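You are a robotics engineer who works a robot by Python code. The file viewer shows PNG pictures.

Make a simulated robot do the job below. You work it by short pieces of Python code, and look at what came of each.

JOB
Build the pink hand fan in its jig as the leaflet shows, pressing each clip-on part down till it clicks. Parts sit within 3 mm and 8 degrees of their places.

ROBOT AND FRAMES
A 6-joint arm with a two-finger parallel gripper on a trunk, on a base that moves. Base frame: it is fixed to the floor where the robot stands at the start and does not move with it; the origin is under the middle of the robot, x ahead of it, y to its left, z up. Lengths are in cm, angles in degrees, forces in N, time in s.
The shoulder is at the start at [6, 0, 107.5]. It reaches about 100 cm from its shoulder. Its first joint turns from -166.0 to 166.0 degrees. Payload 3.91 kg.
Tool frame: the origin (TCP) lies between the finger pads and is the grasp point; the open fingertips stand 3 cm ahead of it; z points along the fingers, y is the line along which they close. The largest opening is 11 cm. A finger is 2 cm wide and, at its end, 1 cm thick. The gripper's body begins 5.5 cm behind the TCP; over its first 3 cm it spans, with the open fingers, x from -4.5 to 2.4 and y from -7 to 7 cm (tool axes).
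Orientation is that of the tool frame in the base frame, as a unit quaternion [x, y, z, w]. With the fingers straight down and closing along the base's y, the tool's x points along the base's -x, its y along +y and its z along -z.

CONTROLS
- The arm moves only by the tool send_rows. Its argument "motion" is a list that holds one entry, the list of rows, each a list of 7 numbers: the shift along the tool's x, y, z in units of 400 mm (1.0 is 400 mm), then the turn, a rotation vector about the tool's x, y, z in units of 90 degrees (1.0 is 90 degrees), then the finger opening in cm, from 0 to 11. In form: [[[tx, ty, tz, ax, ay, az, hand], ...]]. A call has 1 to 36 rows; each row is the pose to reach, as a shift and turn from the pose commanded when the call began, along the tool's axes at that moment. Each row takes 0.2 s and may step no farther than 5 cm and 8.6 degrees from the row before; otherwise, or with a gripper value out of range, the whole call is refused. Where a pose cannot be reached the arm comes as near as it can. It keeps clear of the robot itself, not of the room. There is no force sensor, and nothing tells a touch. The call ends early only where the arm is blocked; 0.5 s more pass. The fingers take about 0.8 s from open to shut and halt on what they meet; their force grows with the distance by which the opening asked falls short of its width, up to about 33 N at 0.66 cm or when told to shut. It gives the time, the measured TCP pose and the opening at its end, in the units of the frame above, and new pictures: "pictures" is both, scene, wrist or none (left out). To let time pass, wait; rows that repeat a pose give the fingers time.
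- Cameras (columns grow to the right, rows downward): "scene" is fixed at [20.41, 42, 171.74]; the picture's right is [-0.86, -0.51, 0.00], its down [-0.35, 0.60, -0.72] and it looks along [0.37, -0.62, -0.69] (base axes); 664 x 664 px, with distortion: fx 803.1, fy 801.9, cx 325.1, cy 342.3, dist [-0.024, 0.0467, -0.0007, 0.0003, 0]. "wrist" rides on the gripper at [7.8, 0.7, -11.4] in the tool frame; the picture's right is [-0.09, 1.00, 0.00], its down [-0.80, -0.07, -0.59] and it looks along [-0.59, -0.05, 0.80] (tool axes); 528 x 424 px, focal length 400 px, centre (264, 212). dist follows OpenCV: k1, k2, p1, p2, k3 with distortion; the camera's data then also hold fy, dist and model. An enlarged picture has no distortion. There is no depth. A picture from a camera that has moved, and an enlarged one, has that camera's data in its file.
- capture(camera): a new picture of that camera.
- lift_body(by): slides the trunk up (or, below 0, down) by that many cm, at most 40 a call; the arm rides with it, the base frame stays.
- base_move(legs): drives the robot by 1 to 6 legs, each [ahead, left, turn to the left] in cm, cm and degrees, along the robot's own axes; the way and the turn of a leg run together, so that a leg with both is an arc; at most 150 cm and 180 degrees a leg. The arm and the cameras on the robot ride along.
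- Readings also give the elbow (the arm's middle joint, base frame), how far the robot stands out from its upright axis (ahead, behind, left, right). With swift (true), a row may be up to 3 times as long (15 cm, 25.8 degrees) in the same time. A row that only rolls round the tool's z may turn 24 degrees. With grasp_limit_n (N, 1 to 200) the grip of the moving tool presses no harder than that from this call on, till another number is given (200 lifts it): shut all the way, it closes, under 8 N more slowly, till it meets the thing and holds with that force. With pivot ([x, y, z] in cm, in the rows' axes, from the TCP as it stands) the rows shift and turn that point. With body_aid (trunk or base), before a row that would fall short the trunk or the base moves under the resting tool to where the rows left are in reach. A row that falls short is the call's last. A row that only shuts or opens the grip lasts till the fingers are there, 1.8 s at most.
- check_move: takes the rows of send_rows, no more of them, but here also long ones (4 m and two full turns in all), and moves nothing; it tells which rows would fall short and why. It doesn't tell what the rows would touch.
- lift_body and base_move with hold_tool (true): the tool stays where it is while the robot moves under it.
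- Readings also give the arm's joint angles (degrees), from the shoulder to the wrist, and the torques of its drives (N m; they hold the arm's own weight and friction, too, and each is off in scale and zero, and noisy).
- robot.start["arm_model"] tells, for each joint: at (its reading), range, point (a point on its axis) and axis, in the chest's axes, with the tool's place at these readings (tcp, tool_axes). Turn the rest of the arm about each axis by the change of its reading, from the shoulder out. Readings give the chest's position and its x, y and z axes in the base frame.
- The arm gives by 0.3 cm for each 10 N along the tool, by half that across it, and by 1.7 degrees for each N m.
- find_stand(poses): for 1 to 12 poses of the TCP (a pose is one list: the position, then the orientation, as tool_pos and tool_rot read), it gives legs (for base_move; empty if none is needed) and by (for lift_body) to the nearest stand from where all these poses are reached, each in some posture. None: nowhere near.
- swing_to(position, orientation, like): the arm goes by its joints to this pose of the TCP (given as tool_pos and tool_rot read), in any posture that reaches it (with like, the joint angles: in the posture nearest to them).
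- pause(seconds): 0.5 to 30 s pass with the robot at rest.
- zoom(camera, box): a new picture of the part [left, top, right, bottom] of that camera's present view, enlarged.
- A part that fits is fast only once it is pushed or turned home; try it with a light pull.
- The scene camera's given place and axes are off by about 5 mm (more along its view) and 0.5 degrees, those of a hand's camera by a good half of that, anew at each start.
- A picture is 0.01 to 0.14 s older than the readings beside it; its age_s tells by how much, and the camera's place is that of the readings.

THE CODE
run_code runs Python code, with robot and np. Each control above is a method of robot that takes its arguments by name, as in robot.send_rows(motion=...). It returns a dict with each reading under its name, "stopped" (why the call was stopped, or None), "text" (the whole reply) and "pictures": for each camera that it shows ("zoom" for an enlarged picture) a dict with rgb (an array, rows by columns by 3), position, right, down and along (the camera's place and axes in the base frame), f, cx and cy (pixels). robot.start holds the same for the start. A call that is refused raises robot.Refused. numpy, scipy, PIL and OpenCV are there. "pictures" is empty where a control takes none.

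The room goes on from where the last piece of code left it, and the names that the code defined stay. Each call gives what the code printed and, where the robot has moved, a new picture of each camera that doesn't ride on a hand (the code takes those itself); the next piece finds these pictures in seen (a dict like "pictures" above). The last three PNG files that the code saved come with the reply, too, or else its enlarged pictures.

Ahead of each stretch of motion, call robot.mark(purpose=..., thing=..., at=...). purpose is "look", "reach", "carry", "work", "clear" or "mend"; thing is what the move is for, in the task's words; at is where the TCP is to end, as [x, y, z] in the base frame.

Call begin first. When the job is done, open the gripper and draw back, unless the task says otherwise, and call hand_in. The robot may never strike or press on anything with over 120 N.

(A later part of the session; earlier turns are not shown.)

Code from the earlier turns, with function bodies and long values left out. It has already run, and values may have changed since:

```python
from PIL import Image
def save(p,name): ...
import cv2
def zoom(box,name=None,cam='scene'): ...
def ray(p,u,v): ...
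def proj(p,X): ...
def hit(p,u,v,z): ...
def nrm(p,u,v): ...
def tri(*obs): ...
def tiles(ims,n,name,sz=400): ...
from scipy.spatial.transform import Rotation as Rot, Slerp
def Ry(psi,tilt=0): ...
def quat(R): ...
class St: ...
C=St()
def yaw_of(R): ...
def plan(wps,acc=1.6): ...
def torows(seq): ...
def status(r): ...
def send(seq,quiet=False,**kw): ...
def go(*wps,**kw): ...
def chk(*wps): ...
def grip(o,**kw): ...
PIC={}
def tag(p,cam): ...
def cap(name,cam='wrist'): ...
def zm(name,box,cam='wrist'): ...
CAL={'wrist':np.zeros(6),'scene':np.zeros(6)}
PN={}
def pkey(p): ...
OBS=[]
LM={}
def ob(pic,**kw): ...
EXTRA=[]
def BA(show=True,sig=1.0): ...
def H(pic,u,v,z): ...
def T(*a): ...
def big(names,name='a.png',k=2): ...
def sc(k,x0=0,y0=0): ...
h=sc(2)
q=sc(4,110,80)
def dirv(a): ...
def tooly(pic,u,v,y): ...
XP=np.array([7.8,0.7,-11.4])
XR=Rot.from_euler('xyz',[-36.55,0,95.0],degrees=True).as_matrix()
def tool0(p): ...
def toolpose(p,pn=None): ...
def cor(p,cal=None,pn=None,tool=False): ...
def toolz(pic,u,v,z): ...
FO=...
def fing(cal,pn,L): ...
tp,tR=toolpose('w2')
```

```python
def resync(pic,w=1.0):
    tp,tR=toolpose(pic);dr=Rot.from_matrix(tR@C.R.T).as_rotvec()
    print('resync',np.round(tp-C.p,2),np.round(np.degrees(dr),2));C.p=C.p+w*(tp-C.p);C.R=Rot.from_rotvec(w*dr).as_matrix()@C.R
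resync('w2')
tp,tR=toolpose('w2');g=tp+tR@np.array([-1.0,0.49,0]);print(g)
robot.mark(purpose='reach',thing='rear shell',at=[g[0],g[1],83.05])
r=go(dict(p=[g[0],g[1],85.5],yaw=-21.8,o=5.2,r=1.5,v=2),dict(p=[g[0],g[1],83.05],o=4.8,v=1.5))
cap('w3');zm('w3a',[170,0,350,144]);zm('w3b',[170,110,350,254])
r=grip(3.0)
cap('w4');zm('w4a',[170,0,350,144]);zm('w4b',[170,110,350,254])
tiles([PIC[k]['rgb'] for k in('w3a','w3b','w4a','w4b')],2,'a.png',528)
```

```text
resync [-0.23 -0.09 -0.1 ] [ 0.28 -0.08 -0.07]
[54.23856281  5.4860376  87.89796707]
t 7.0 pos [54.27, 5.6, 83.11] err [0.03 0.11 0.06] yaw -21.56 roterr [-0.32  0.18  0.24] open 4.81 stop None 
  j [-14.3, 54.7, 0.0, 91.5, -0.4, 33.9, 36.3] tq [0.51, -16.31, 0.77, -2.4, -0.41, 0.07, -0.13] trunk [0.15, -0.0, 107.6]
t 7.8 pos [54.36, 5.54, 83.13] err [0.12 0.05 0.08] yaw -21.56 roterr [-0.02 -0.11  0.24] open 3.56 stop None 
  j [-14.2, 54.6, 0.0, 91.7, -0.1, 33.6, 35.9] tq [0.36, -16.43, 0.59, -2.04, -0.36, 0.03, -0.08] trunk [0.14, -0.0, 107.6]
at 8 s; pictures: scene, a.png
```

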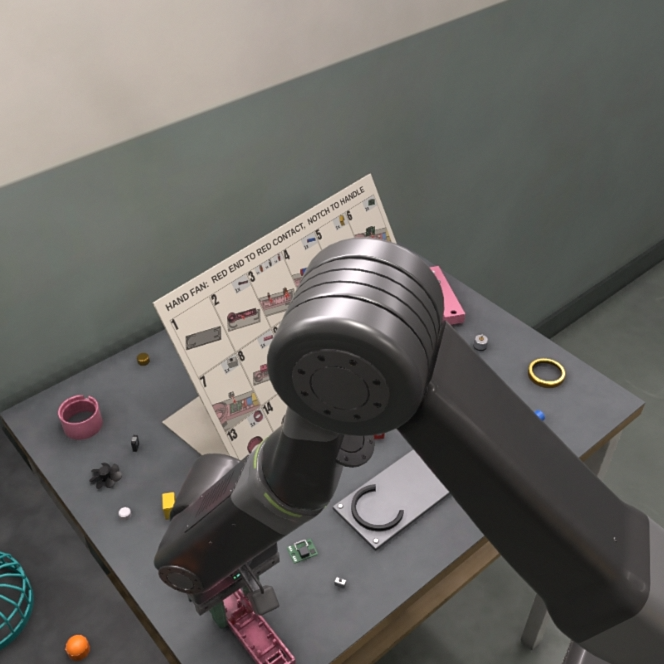

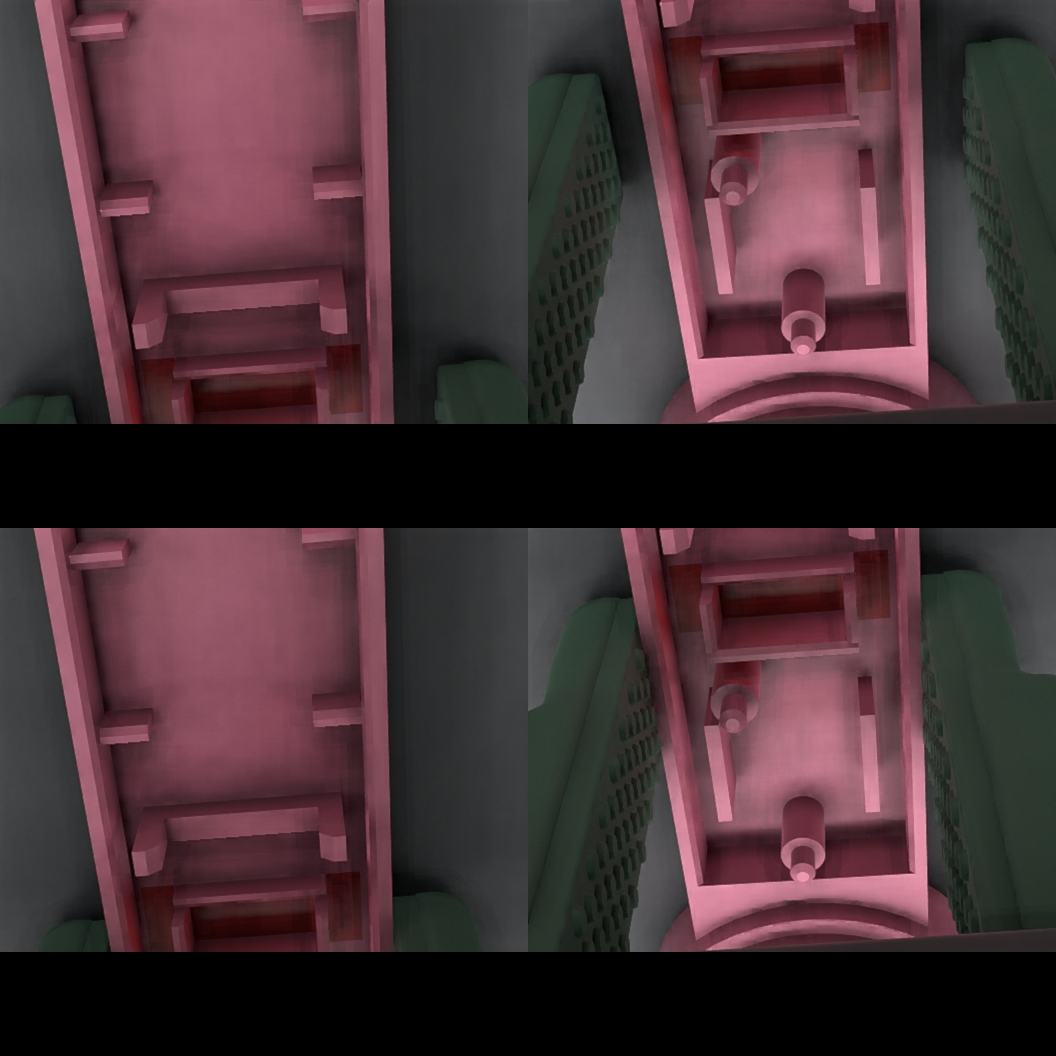

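```python
ob('w3b',sp1=(275,349),sp2=(204.5,198),c1=(174,357),c2=(386,345),k1=(167,410),k2=(400,397),rb1=(181,135),rb2=(332,124),rf1=(174,56),rf2=(328,44))
ob('w3a',u2L=(140,337),u2R=(339,322))
OBS[:]=[o for o in OBS if o[1] not in('e1','e2')]
BA()
def cmp(k): tp,tR=toolpose(k);print(k,'vs cmd',np.round(tp-C.p,2),np.round(Rot.from_matrix(tR@C.R.T).as_rotvec(degrees=True),2),'read',np.round(tp-PIC[k]['tp'],2),'cam',np.round(tp-PIC[k]['tc'][0],2))
cmp('w3')
def ortho(pic,c,yaw,z,w,hh,s=100,grid=1.0,tool=False):
    """top view; image right = dirv(yaw), up = dirv(yaw+90); s px per cm"""
    p=cor(pic,tool=tool);W,Hh=int(w*s),int(hh*s);gx,gy=np.meshgrid((np.arange(W)-W/2)/s,-(np.arange(Hh)-Hh/2)/s)
    X=np.array([c[0],c[1],z])+gx.reshape(-1,1)*dirv(yaw)+gy.reshape(-1,1)*dirv(yaw+90)
    uv=proj(p,X).astype(np.float32).reshape(Hh,W,2);im=cv2.remap(p['rgb'],uv[...,0],uv[...,1],cv2.INTER_CUBIC)
    if grid:
        o=im.copy()
        for i in np.arange(-int(w/2/grid),int(w/2/grid)+1): cv2.line(o,(int(W/2+i*grid*s),0),(int(W/2+i*grid*s),Hh),(0,255,255) if i==0 else (255,255,0),1)
        for i in np.arange(-int(hh/2/grid),int(hh/2/grid)+1): cv2.line(o,(0,int(Hh/2+i*grid*s)),(W,int(Hh/2+i*grid*s)),(0,255,255) if i==0 else (255,255,0),1)
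        im=cv2.addWeighted(im,.65,o,.35,0)
    return im
def sv(im,name='a.png'): Image.fromarray(im).save(name)
zj=(LM['jA'][2]+LM['jB'][2])/2
jC=H('z_jig',471,101,zj);jD=H('z_jig',612.5,215,zj);jA=H('z_jig',199,528.5,zj);jB=H('z_jig',60,393.5,zj)
jc=(jA+jB+jC+jD)/4;d=(jC+jD-jA-jB)/2;jy=np.degrees(np.arctan2(d[1],d[0]));print(jc,jy,np.linalg.norm(jD-jA),np.linalg.norm(jC-jB),np.linalg.norm(jA-jB),np.linalg.norm(jC-jD))
sv(ortho('z_jig',jc,jy,zj+0.4,24,10,60))
sv(ortho('w1b',LM['sp1'],-21.8+180,81.2,16,8,80),'b.png')
sv(ortho('zw',LM['sp1']-8*dirv(-21.8),-21.8+180,81.0,16,8,80),'c.png')
```

```text
wrist [-0.18  0.21 -0.01 -0.13  0.    0.  ] [0.05 0.05 0.04 0.17 0.14 0.12] 
scene [ 0.35 -0.2  -0.73  0.39  0.29  0.76] rms 0.52
pose noise [[0.02, -0.04, 0.04, -0.07, -0.04, 0.01], [0.01, 0.11, -0.01, 0.05, 0.02, -0.05], [-0.01, -0.03, -0.07, -0.01, 0.02, 0.03], [-0.02, -0.02, 0.02, -0.01, -0.02, 0.04]]
bad [('w1a', 'u2R', [2.8, 0.5])]
{'c1': [56.77, 2.79, 80.86], 'c2': [57.9, 5.8, 80.98], 'dL': [45.92, 7.83, 81.18], 'dR': [46.65, 9.64, 81.15], 'jA': [43.59, -11.57, 80.7], 'jB': [50.29, -13.97, 80.79], 'k1': [57.57, 2.26, 81.01], 'k2': [58.94, 5.58, 80.97], 'ph1': [51.29, -7.36, 79.88], 'ph2': [52.27, -4.85, 79.91], 'rb1': [53.53, 4.76, 80.86], 'rb2': [54.3, 6.6, 80.8], 'rf1': [52.6, 5.15, 80.6], 'rf2': [53.38, 6.96, 80.46], 'sp1': [56.76, 4.52, 81.63], 'sp2': [54.11, 4.84, 81.65], 'sw': [44.81, -4.1, 80.98], 'u1L': [47.61, 6.98, 81.5], 'u1R': [48.46, 9.04, 81.42], 'u2L': [51.63, 5.35, 81.57], 'u2R': [52.49, 7.48, 81.54]}
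w3 vs cmd [-0.1   0.1   0.09] [-0.33  0.17  0.22] read [-0.13 -0.01  0.03] cam [ 0.09 -0.03  0.02]
[ 43.3525 -22.445   80.75  ] -110.3351844894836 20.639159382106627 20.654437779808962 7.152684810614822 7.168946924060747
at 8 s; pictures: a.png, b.png, c.png
```

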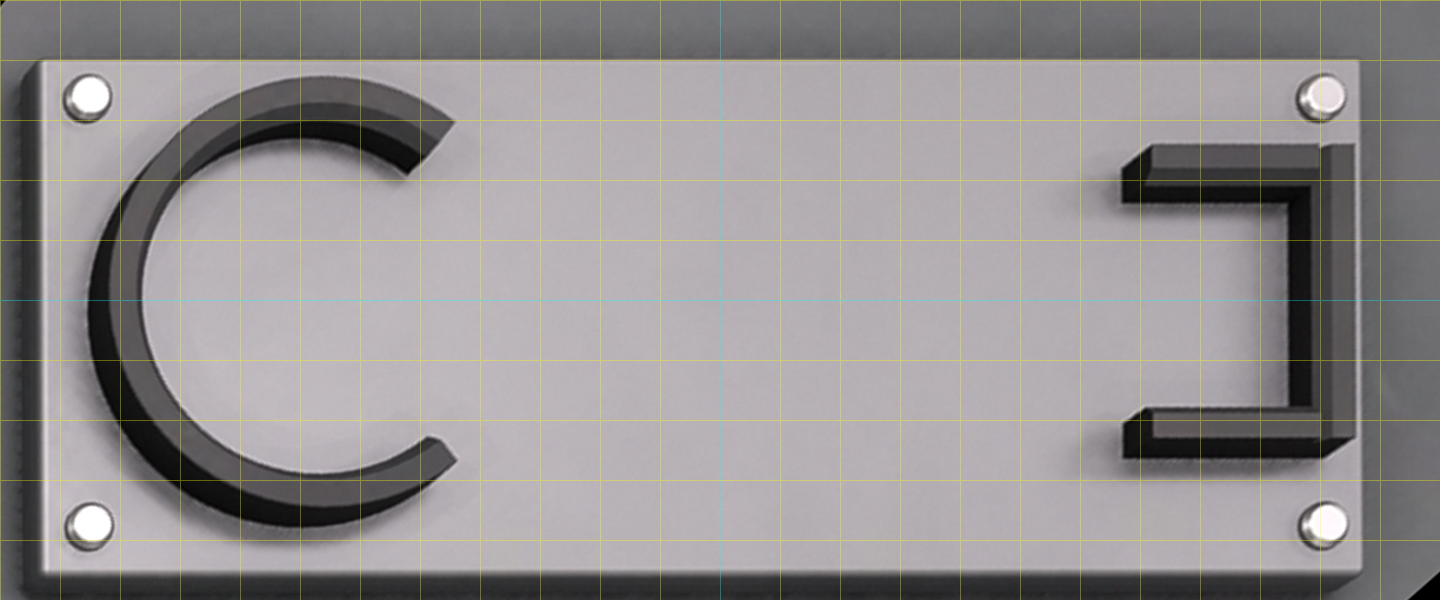

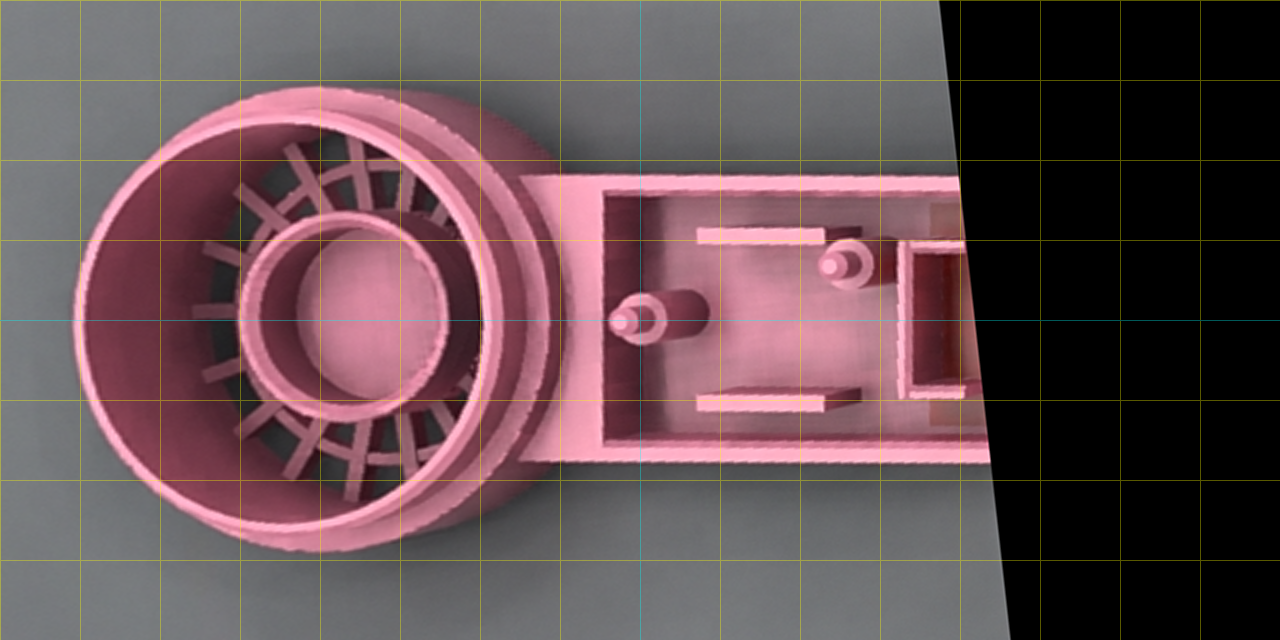

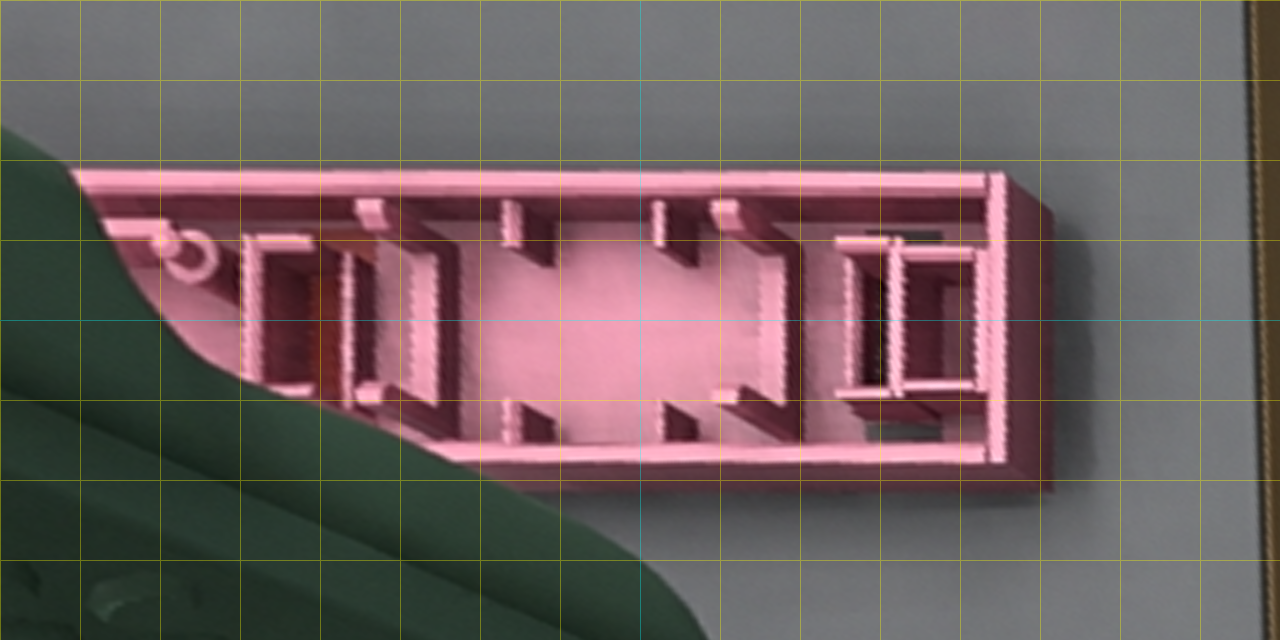

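```python
ZT=79.8
J=St();J.c=jc.copy();J.yaw=jy
def jp(u,v,z): X=J.c+u*dirv(J.yaw)+v*dirv(J.yaw+90);X[2]=z;return X
def tj(X): d=np.array(X)-J.c;return np.round([d@dirv(J.yaw),d@dirv(J.yaw+90),X[2]],2)
tp,tR=toolpose('w3');SH={n:tR.T@(LM[n]-tp) for n in('sp1','sp2','c1','c2','k1','k2','u1L','u1R','u2L','u2R','dL','dR','rb1','rb2','rf1','rf2')};print({k:np.round(v,2).tolist() for k,v in SH.items()})
g=jp(-2.85-SH['sp1'][0],0,85.7)
robot.mark(purpose='carry',thing='rear shell',at=list(jp(-2.85-SH['sp1'][0],0,83.9)))
r=go(dict(p=C.p+[0,0,6],r=3),dict(p=g+[0,0,3.5],yaw=J.yaw+180,r=3),dict(p=g,v=2.5))
cap('w5');big(['w5'],'a.png',2)
zm('s5',[325,405,495,575],'scene');big(['s5'],'b.png',2)
```

```text
{'sp1': [-2.83, -0.02, 1.51], 'sp2': [-0.24, -0.7, 1.5], 'c1': [-3.48, -1.62, 2.29], 'c2': [-3.42, 1.59, 2.15], 'k1': [-4.41, -1.82, 2.14], 'k2': [-4.47, 1.77, 2.15], 'u1L': [6.58, -1.1, 1.66], 'u1R': [6.55, 1.13, 1.72], 'u2L': [2.25, -1.14, 1.58], 'u2R': [2.23, 1.16, 1.59], 'dL': [8.46, -0.93, 1.98], 'dR': [8.46, 1.02, 1.99], 'rb1': [0.26, -0.99, 2.28], 'rb2': [0.22, 1.01, 2.33], 'rf1': [1.27, -0.96, 2.55], 'rf2': [1.21, 1.01, 2.67]}
t 12.3 pos [43.47, -22.6, 85.88] err [ 0.11 -0.17  0.18] yaw 69.64 roterr [-0.13  0.19 -0.03] open 3.56 stop None 
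  j [22.5, 48.3, 0.0, 100.6, -0.3, 31.1, -91.8] tq [0.13, -14.32, 0.21, -2.34, -0.45, -0.09, 0.01] trunk [0.14, -0.14, 107.55]
at 12 s; pictures: scene, a.png, b.png
```

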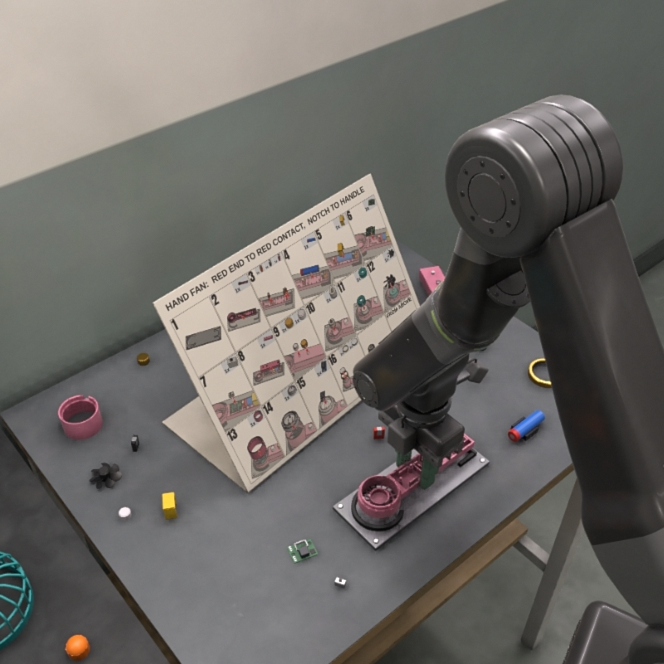

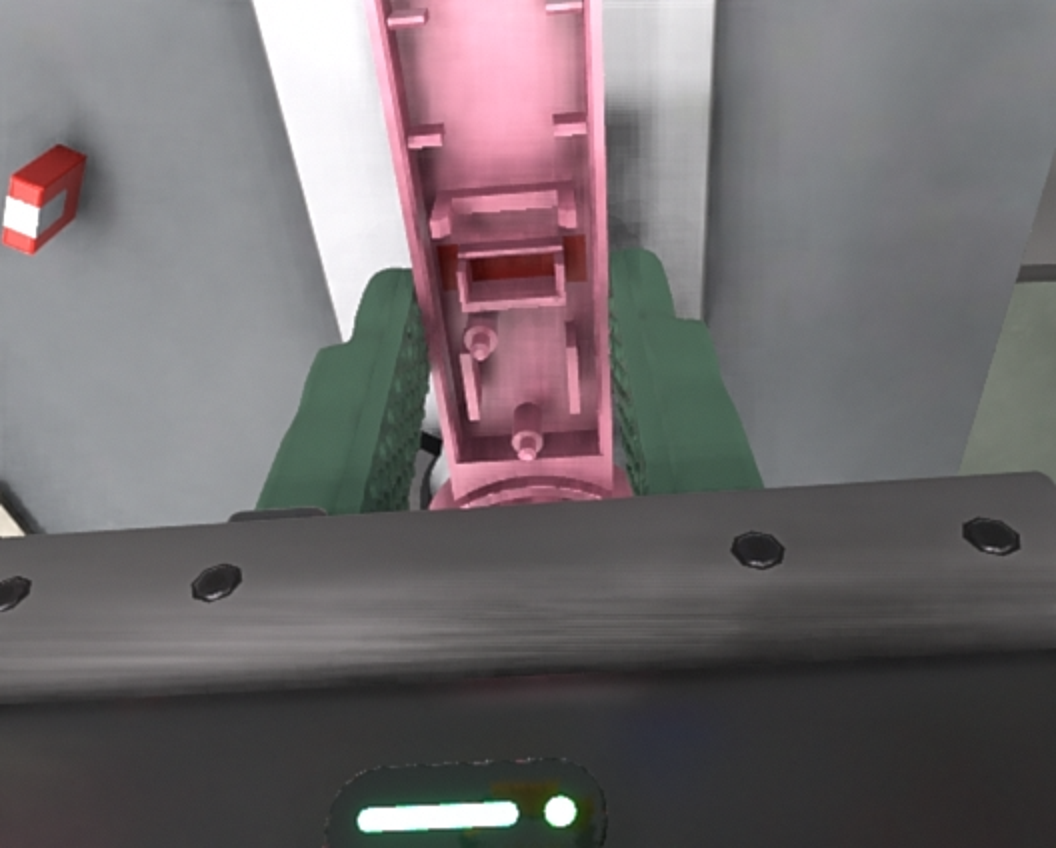

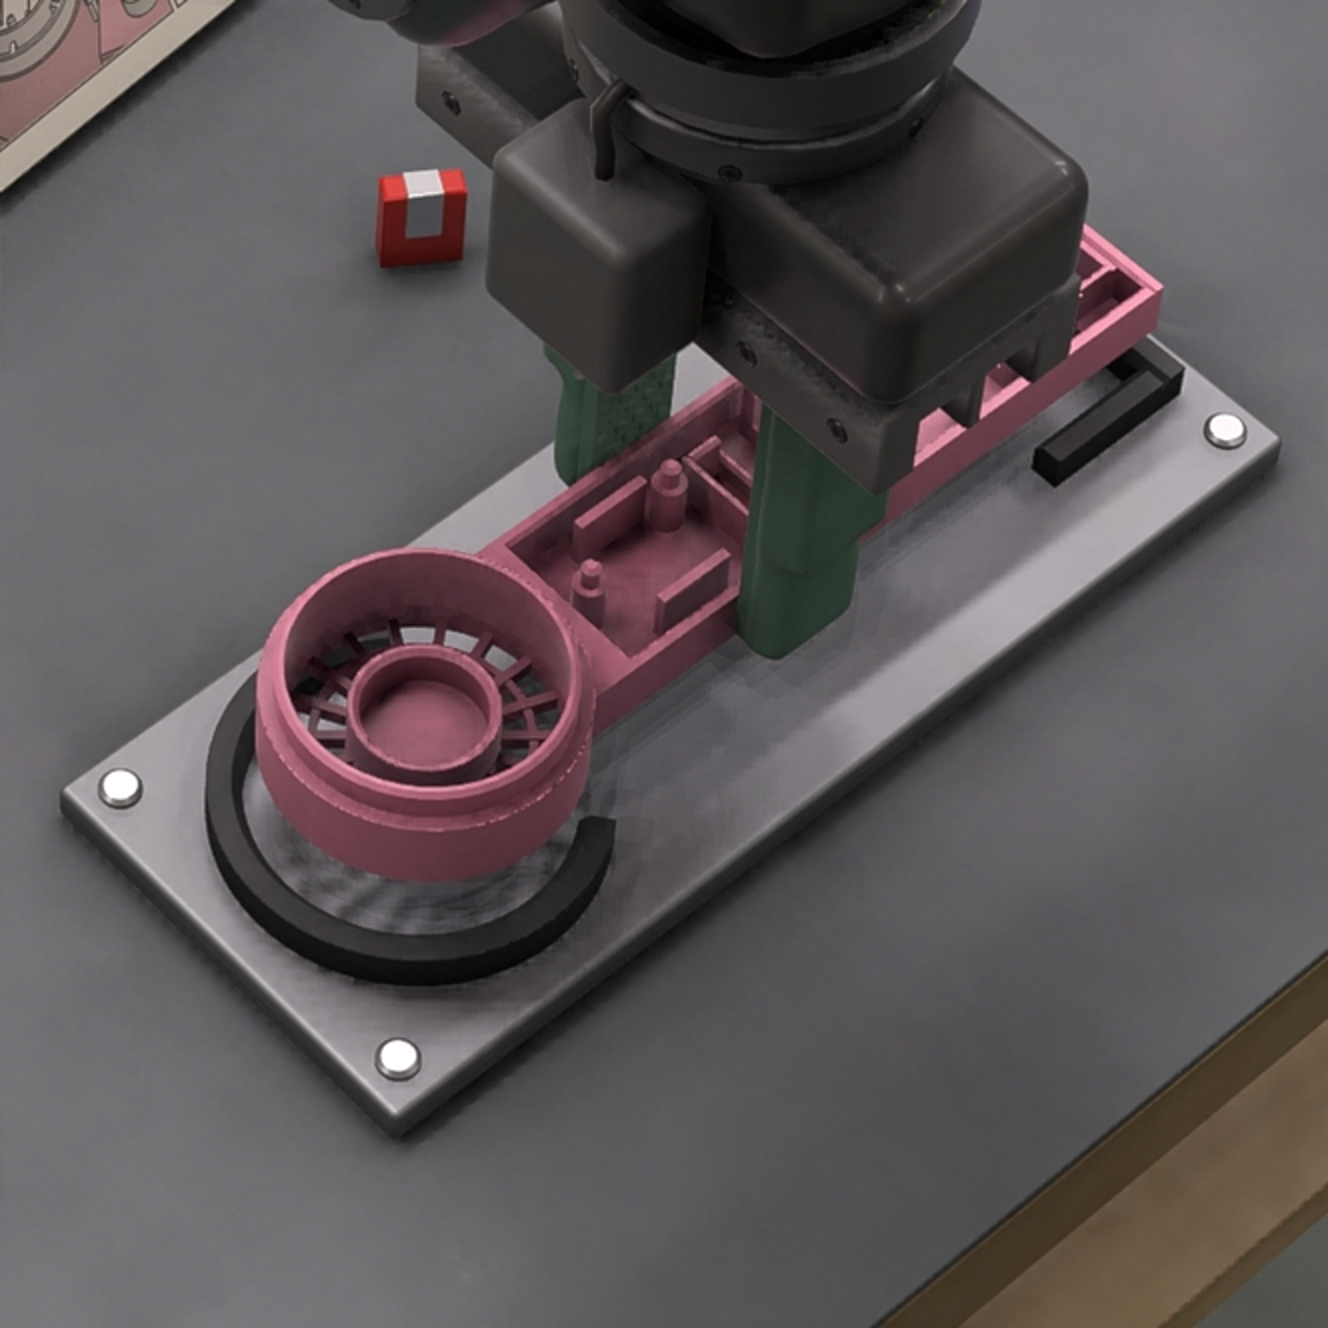

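```python
zm('w5r',[0,60,88,131]);zm('w5a',[110,0,380,217]);zm('w5b',[170,110,350,254])
big(['w5r'],'a.png');sv(ortho('w5a',jp(1,0,0),J.yaw+90,80.6,11,9,100),'b.png');big(['z_red'],'c.png',1)
ob('w5b',sp1h=(275,349),sp2h=(204.5,198),c1h=(174,357),c2h=(386,345))
ob('s5',sp1h=h(592,566),sp2h=h(671,467),c1h=h(505,547),c2h=h(629,657),jA=h(398,1058),jB=h(120,787),jD=h(1225,429))
for n,uv in(('sp1',(592,566)),('sp2',(671,467)),('c1',(505,547)),('c2',(629,657))): print(n,tj(H('s5',*h(*uv),85.8-SH[n][2])))
print(tj(H('s5',*h(1163,290),85.8-2.15)),tj(H('s5',*h(1155,331),85.8-3.3)))
print(proj(cor('w5b',tool=True),[SH[n] for n in('sp1','sp2','c1','c2')]))
```

```text
sp1 [-2.710e+00 -7.000e-02  8.429e+01]
sp2 [-0.17  0.58 84.3 ]
c1 [-3.16  1.6  83.51]
c2 [-3.2  -1.56 83.65]
[ 9.89 -1.97 83.65] [ 9.87 -1.98 82.5 ]
[[274.67499325 349.06450026]
 [204.61208025 197.6813702 ]
 [172.95616939 356.87960014]
 [386.72897125 344.89430207]]
at 12 s; pictures: a.png, b.png, c.png
```

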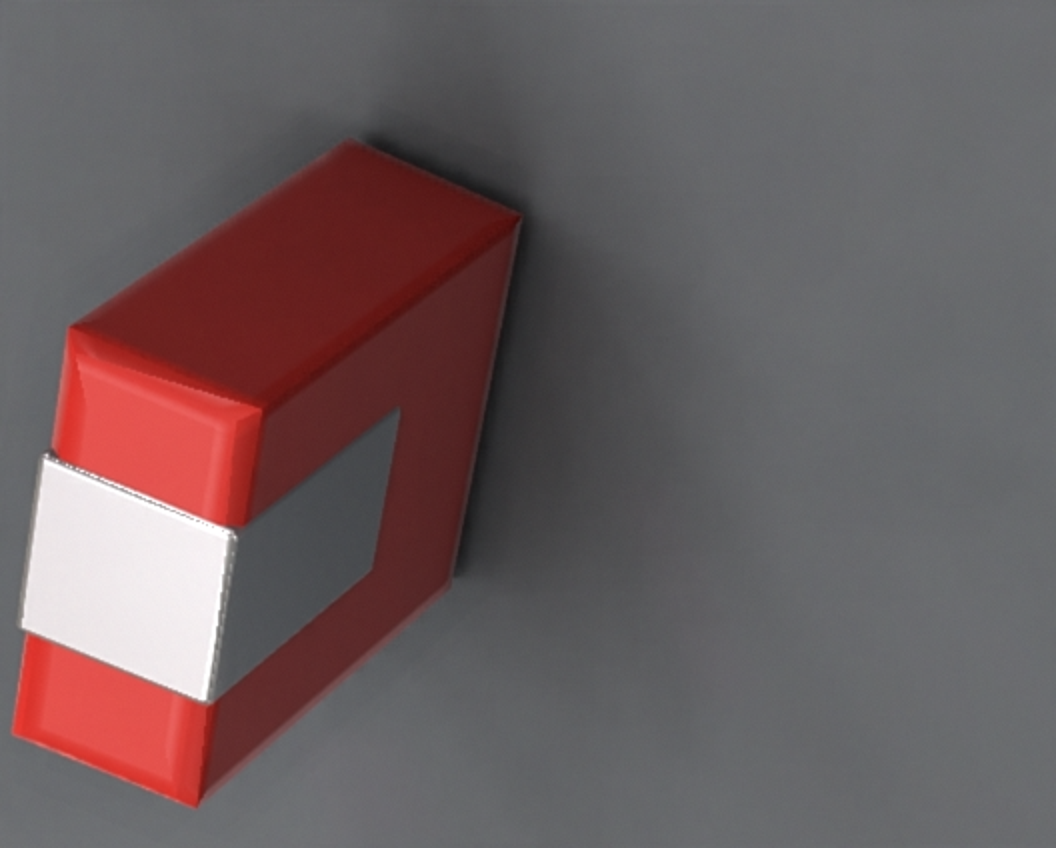

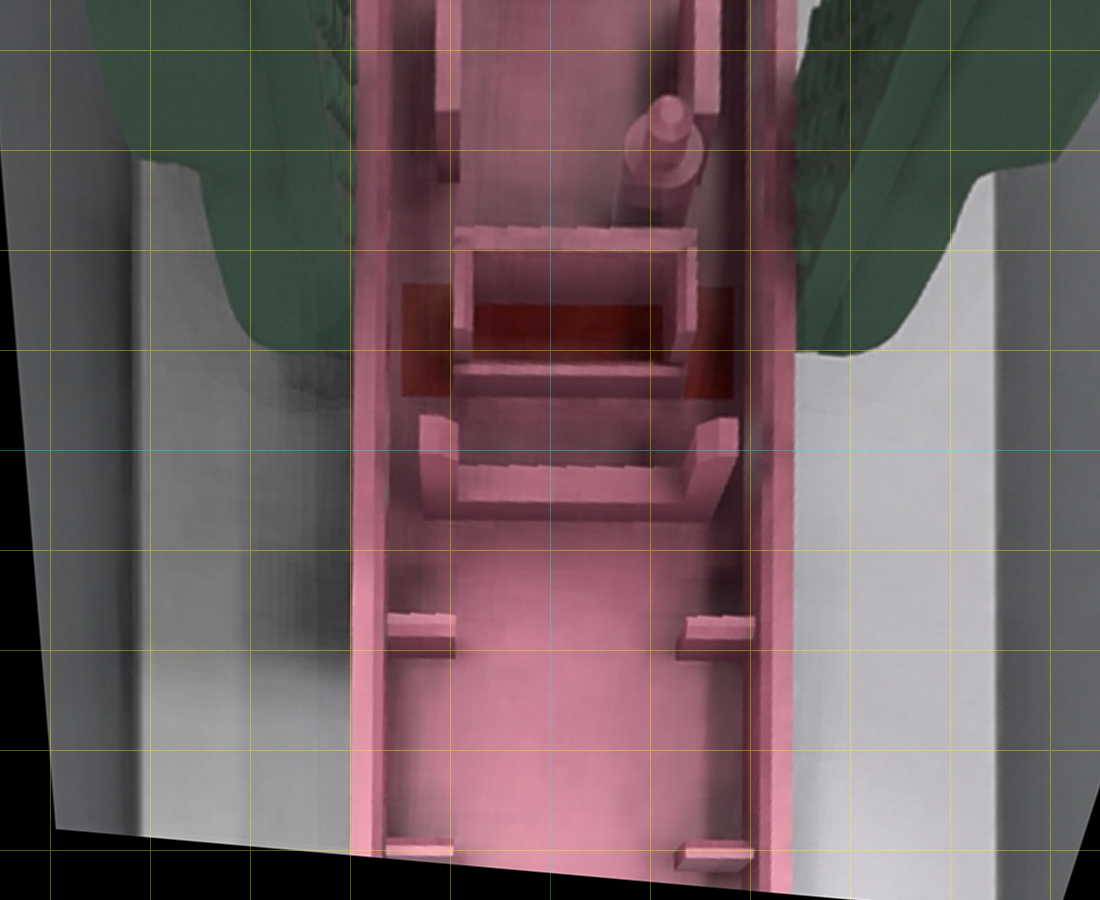

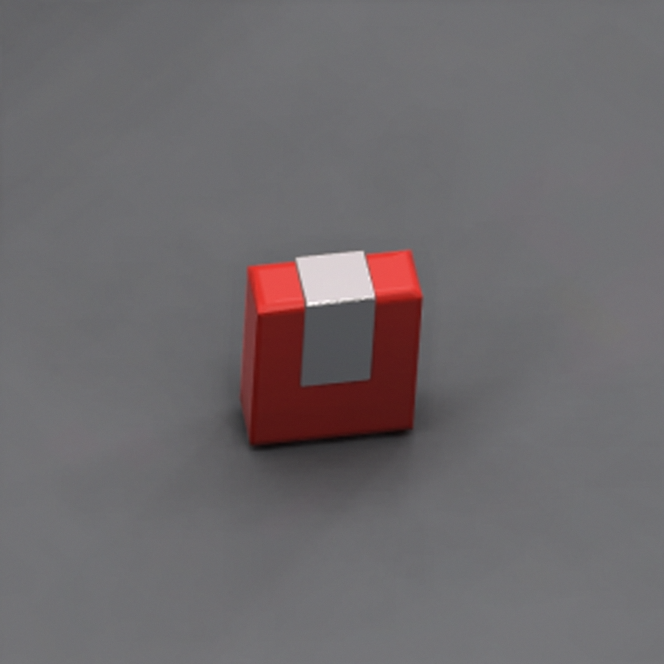

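```python
ob('w5r',r1=h(46,453),r2=h(238,533),r3=h(211,703),r4=h(20,628),r5=h(401,405),r6=h(373,569))
ob('z_red',r1=(363,251),r2=(375,298),r3=(305,305),r4=(296,258),r5=(370,379),r6=(301,386))
# plate edge rays seen from w5 (pixel coordinates recovered from the top view)
EDG=[('w5a',proj(cor('w5a'),jp(1+du,v,80.6))[0],sg) for du,v,sg in[(3.5,-4.12,-1),(-2.5,-4.14,-1),(3.5,4.47,1),(-2.5,4.46,1)]]
def jigc(cal,pn,L):
    A,B,D=L['jA'],L['jB'],L['jD'];u=(D-A)/np.linalg.norm(D-A);v=np.cross([0,0,1],u);m=(A+B)/2;r=[(A[2]-B[2])/.02,(A[2]-D[2])/.02,((B-A)@u)/.03]
    for pic,uv,sg in EDG: r.append(((hit(cor(pic,cal,pn),*uv,A[2]-.15)-m)@v-sg*4.3)/.03)
    return r
def held(cal,pn,L):
    t3,R3=toolpose('w3',pn);t5,R5=toolpose('w5',pn)
    return [(R3.T@(L[n]-t3)-R5.T@(L[n+'h']-t5))/.02 for n in('sp1','sp2','c1','c2')]
EXTRA[:]=[fing,jigc,held];SP=(0.08,0.13)
BA();cmp('w5')
def setjig():
    zj=np.mean([LM[k][2] for k in('jA','jB','jD')]);jC=hit(cor('z_jig'),471,101,zj);jD=hit(cor('z_jig'),612.5,215,zj);jA=hit(cor('z_jig'),199,528.5,zj);jB=hit(cor('z_jig'),60,393.5,zj)
    J.c=(jA+jB+jC+jD)/4;d=(jC+jD-jA-jB)/2;J.yaw=np.degrees(np.arctan2(d[1],d[0]));print('jig',np.round(J.c,2),round(J.yaw,2),np.linalg.norm(d))
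setjig();tp,tR=toolpose('w5');print(tj(tp),yaw_of(tR)-180-J.yaw,[tj(LM[n+'h']) for n in('sp1','sp2','c1','c2')])
print(tj(H('s5',*h(1163,290),LM['c1h'][2])))
```

```text
wrist [-0.16  0.2  -0.   -0.19  0.04 -0.02] [0.04 0.05 0.04 0.16 0.14 0.11] 
scene [ 0.37 -0.   -0.7   0.51  0.25  0.71] rms 0.5
pose noise [[0.01, -0.04, 0.03, -0.11, -0.03, 0.01], [-0.05, 0.0, -0.02, 0.03, 0.03, -0.04], [0.02, 0.1, -0.01, 0.05, 0.04, -0.01], [0.02, -0.03, -0.05, -0.02, 0.04, 0.07], [0.01, -0.02, 0.05, -0.03, -0.06, 0.06]]
bad [('w1a', 'u2R', [2.7, 0.5])]
{'c1': [56.71, 2.85, 81.03], 'c1h': [45.97, -19.94, 83.66], 'c2': [57.87, 5.82, 81.08], 'c2h': [43.01, -18.85, 83.73], 'dL': [45.95, 7.82, 81.18], 'dR': [46.67, 9.63, 81.15], 'jA': [43.65, -11.58, 80.71], 'jB': [50.39, -14.04, 80.71], 'jD': [36.52, -30.98, 80.71], 'k1': [57.58, 2.28, 81.07], 'k2': [58.94, 5.59, 81.03], 'ph1': [51.33, -7.36, 79.91], 'ph2': [52.31, -4.84, 79.94], 'r1': [51.57, -28.51, 81.86], 'r2': [51.2, -28.03, 81.86], 'r3': [51.74, -27.62, 81.87], 'r4': [52.09, -28.1, 81.89], 'r5': [51.2, -28.04, 80.68], 'r6': [51.73, -27.62, 80.68], 'rb1': [53.55, 4.76, 80.91], 'rb2': [54.31, 6.6, 80.86], 'rf1': [52.62, 5.15, 80.64], 'rf2': [53.39, 6.96, 80.52], 'sp1': [56.78, 4.53, 81.66], 'sp1h': [44.32, -19.9, 84.3], 'sp2': [54.14, 4.84, 81.65], 'sp2h': [44.06, -22.54, 84.29], 'sw': [44.85, -4.09, 81.03], 'u1L': [47.64, 6.97, 81.51], 'u1R': [48.49, 9.04, 81.43], 'u2L': [51.65, 5.34, 81.59], 'u2R': [52.52, 7.47, 81.56]}
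w5 vs cmd [-0.04 -0.11  0.11] [-0.12  0.19 -0.1 ] read [-0.15  0.06 -0.07] cam [ 0.06 -0.05  0.02]
jig [ 43.44 -22.5   80.71] -110.23 20.66500458510408
[ 8.000e-02 -1.000e-01  8.581e+01] -0.2073509295581175 [array([-2.74e+00, -8.00e-02,  8.43e+01]), array([-0.17,  0.6 , 84.29]), array([-3.28,  1.49, 83.66]), array([-3.28, -1.67, 83.73])]
[ 9.86 -2.   83.66]
at 12 s; pictures: none, as the robot has not moved
```

```python
U=dirv(J.yaw);V=dirv(J.yaw+90);Zv=np.array([0,0,1.])
def rz(a): return Rot.from_euler('z',a,degrees=True).as_matrix()
p0=C.p-0.13*U+0.11*V
robot.mark(purpose='work',thing='rear shell',at=list(p0-2.35*Zv))
r=go(dict(p=p0-0.7*Zv,R=rz(0.35)@C.R,v=1,r=0.3),dict(p=p0-2.35*Zv,v=0.5))
cap('w6');zm('w6a',[110,0,380,217]);zm('w6r',[0,60,88,131]);zm('s6',[325,405,495,575],'scene');big(['s6'],'b.png',2);big(['w6'],'a.png',1)
```

```text
t 13.7 pos [43.58, -22.39, 83.96] err [ 0.07 -0.05  0.61] yaw 70.05 roterr [-0.41 -0.01  0.03] open 3.56 stop None 
  j [22.1, 51.1, 0.0, 100.4, -0.9, 28.5, -91.4] tq [-0.61, -10.63, 0.22, -0.53, 0.23, 0.01, -0.06] trunk [0.16, -0.03, 107.48]
at 14 s; pictures: scene, b.png, a.png
```

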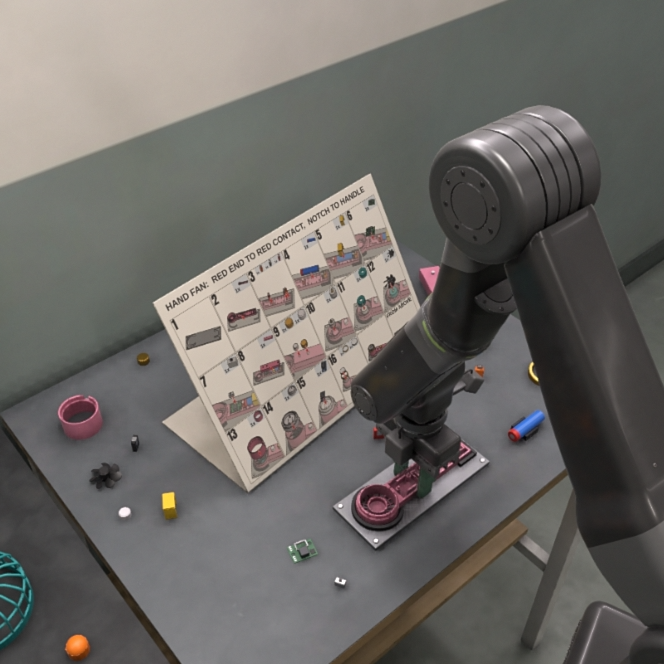

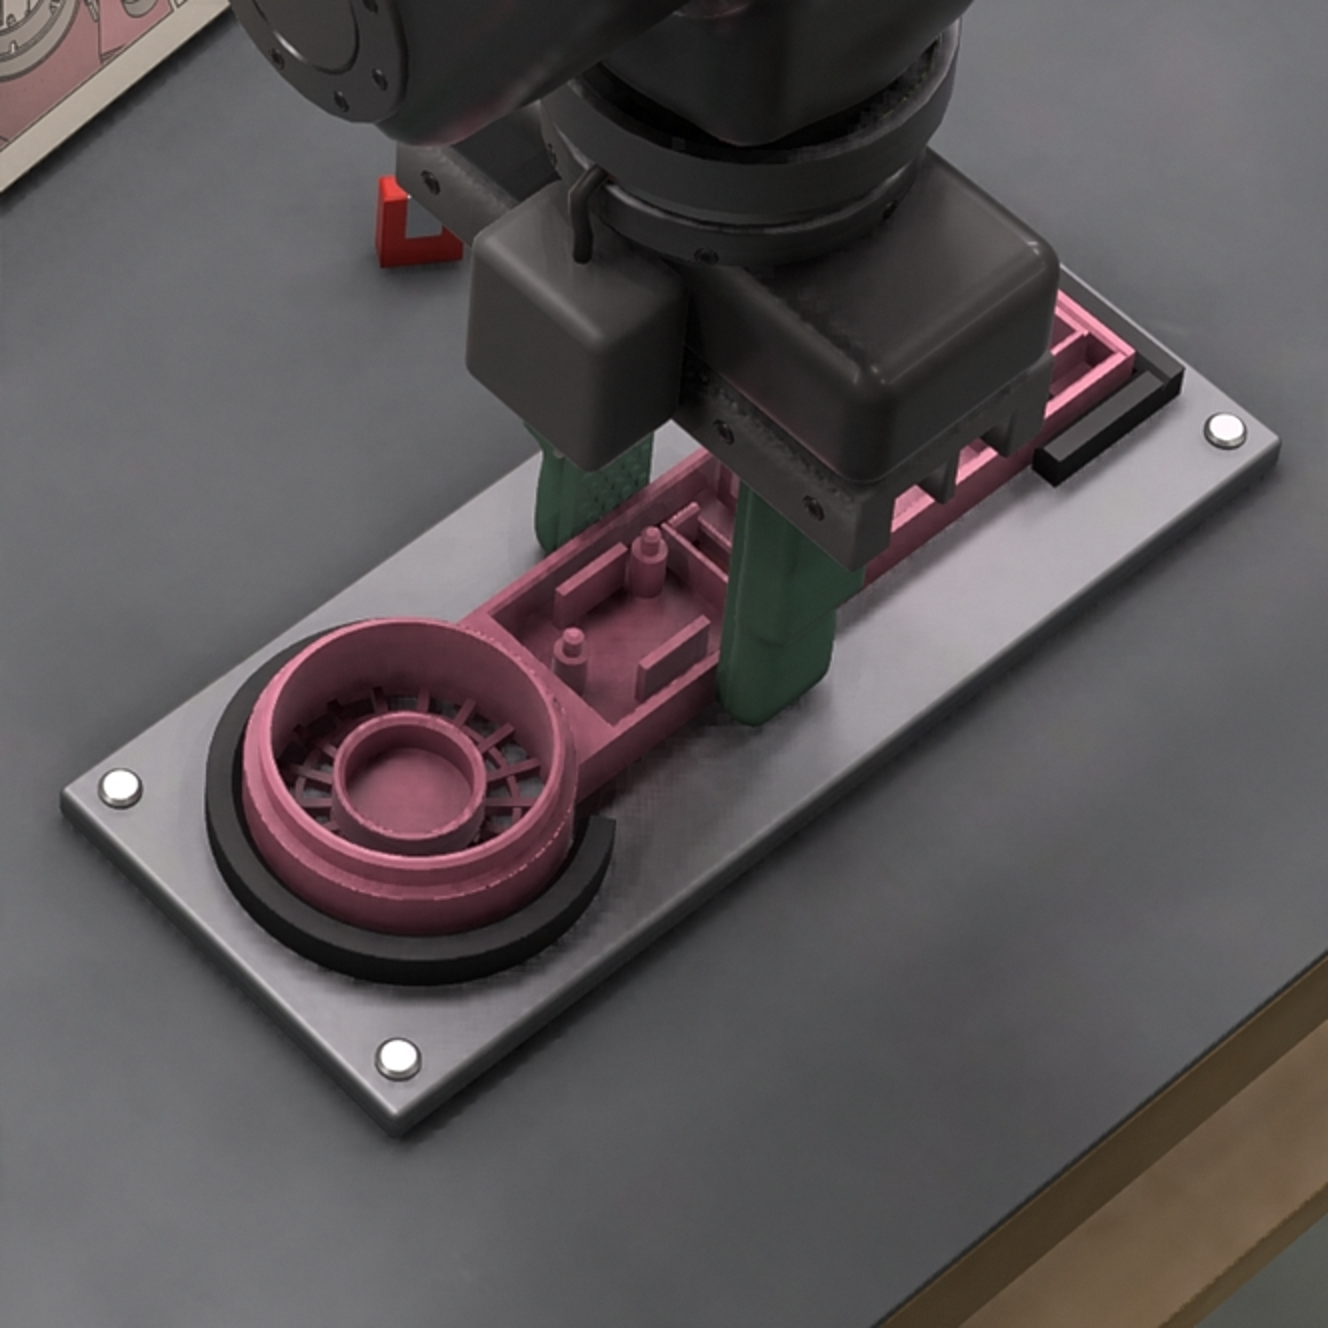

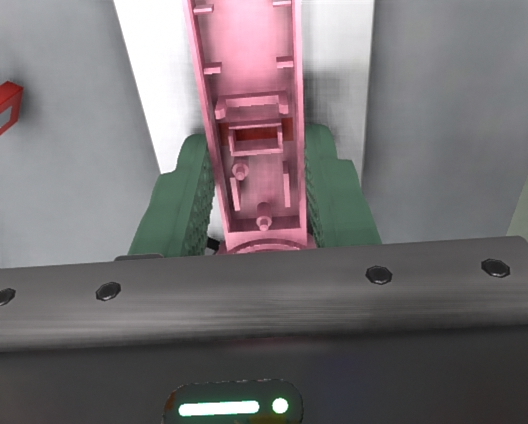

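```python
def shift(a,b,box):
    """sub-pixel shift of the patch box (l,t,r,b) of picture a in picture b"""
    A=cv2.cvtColor(PIC[a]['rgb'],cv2.COLOR_RGB2GRAY).astype(np.float32);B=cv2.cvtColor(PIC[b]['rgb'],cv2.COLOR_RGB2GRAY).astype(np.float32)
    l,t,r_,bb=[int(x) for x in box];m=cv2.matchTemplate(B,A[t:bb,l:r_],cv2.TM_CCOEFF_NORMED);y,x=np.unravel_index(m.argmax(),m.shape)
    def sub(a,b,c): return .5*(a-c)/(a-2*b+c)
    dx=sub(*m[y,x-1:x+2]) if 0<x<m.shape[1]-1 else 0;dy=sub(*m[y-1:y+2,x]) if 0<y<m.shape[0]-1 else 0
    return np.round([x+dx-l,y+dy-t,m.max()],2)
r=go(dict(p=C.p+0.68*Zv,v=0.4))
zm('s7',[325,405,495,575],'scene')
print('ring',shift('s6','s7',(150,330,260,430)),'end',shift('s6','s7',(530,155,560,185)),'body',shift('s6','s7',(345,195,425,275)),'screw',shift('s6','s7',(180,510,220,550)))
print('from hover',shift('s5','s6',(160,300,260,400)))
```

```text
t 14.4 pos [43.5, -22.44, 84.09] err [-0.01 -0.1   0.06] yaw 70.05 roterr [-0.2   0.28  0.03] open 3.56 stop None 
  j [22.0, 50.6, 0.0, 100.5, -0.9, 29.0, -91.3] tq [-1.65, -14.64, 0.35, -1.95, -0.21, 0.02, 0.01] trunk [0.04, -0.12, 107.47]
ring [ 0.46 -3.96  0.97] end [ 1.21 -3.85  0.97] body [ 0.96 -4.11  0.96] screw [0.   0.01 1.  ]
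from hover [-7.33 34.69  0.83]
at 14 s; pictures: scene, 101_zoom.png
```

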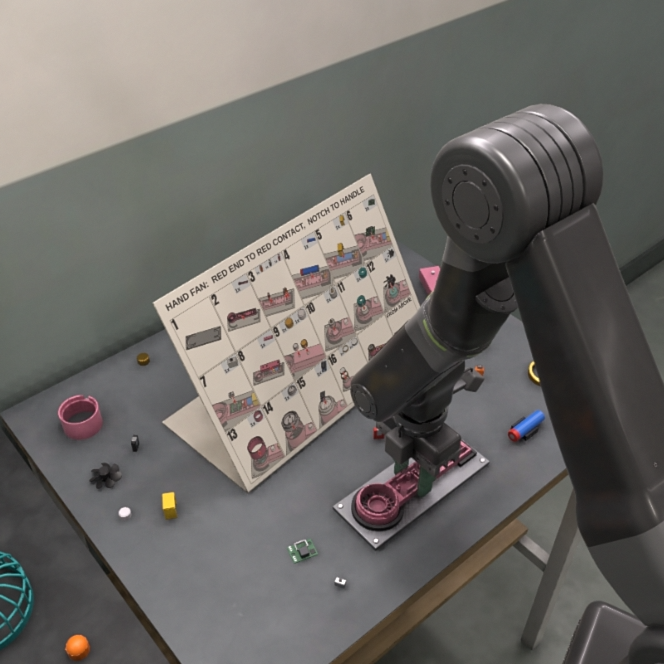

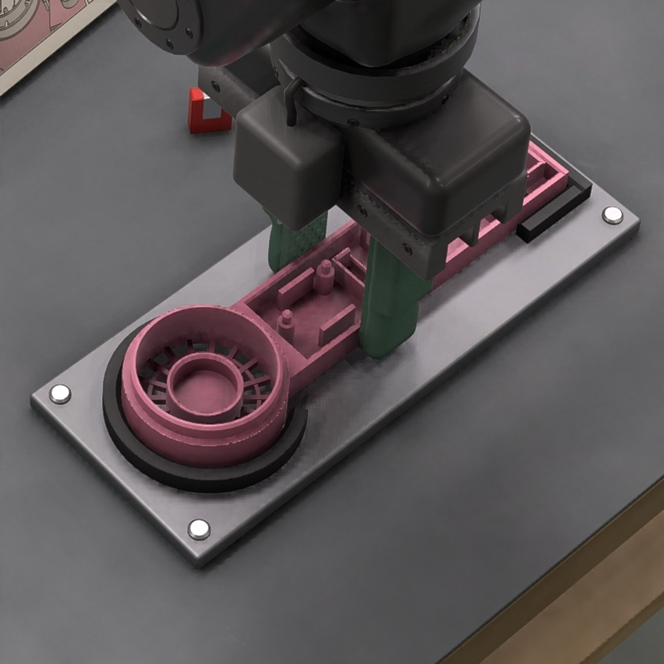

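```python
t4=lambda u,v:(u*1.66,v*1.66)
a=[H('z_orange',*t4(*uv),ZT+2.05) for uv in[(166,148),(247,158),(246,190),(162,180)]];b=[H('z_orange',*t4(*uv),ZT) for uv in[(149,265),(229,275)]];print(a,b)
oc=np.mean(a,0);d=b[0]-b[1];print(oc,np.degrees(np.arctan2(d[1],d[0])),np.linalg.norm(d))
robot.mark(purpose='work',thing='rear shell',at=list(C.p-1.1*Zv))
p1=C.p.copy()
r=go(dict(p=p1-1.1*Zv,v=0.6))
robot.mark(purpose='clear',thing='rear shell',at=list(p1+6*Zv))
r=go(dict(p=p1-0.28*Zv,v=0.8),quiet=True);grip(4.6,quiet=True)
oy=np.degrees(np.arctan2(d[1],d[0]))+90
print(oy)
r=go(dict(p=p1+7*Zv,v=3))
cap('w8');zm('w8a',[170,0,350,144]);zm('w8b',[170,110,350,254]);zm('s8',[325,405,495,575],'scene');big(['w8','s8'],'a.png',1);big(['w8a'],'b.png');big(['w8b'],'c.png')
```

```text
[array([ 44.26, -47.06,  81.85]), array([ 42.97, -47.51,  81.85]), array([ 42.7 , -46.79,  81.85]), array([ 44.03, -46.31,  81.85])] [array([ 43.99, -46.29,  79.8 ]), array([ 42.71, -46.74,  79.8 ])]
[ 43.49   -46.9175  81.85  ] 19.369762034901456 1.3567977004697516
t 15.3 pos [43.59, -22.43, 83.89] err [ 0.08 -0.09  0.96] yaw 70.05 roterr [-0.32  0.06  0.03] open 3.56 stop None 
  j [22.1, 51.2, 0.0, 100.3, -0.6, 28.6, -91.6] tq [-1.28, -7.6, 0.55, 0.81, 0.31, -0.22, 0.07] trunk [0.05, -0.13, 107.57]
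109.36976203490146
t 18.4 pos [43.51, -22.34, 91.36] err [0.   0.   0.33] yaw 69.96 roterr [-0.09 -0.07 -0.06] open 4.64 stop None 
  j [22.2, 41.1, 0.0, 100.3, 0.0, 38.4, -92.2] tq [0.79, -13.05, 0.7, -3.24, -0.57, -0.02, -0.11] trunk [0.15, -0.05, 107.51]
at 18 s; pictures: scene, a.png, b.png, c.png
```

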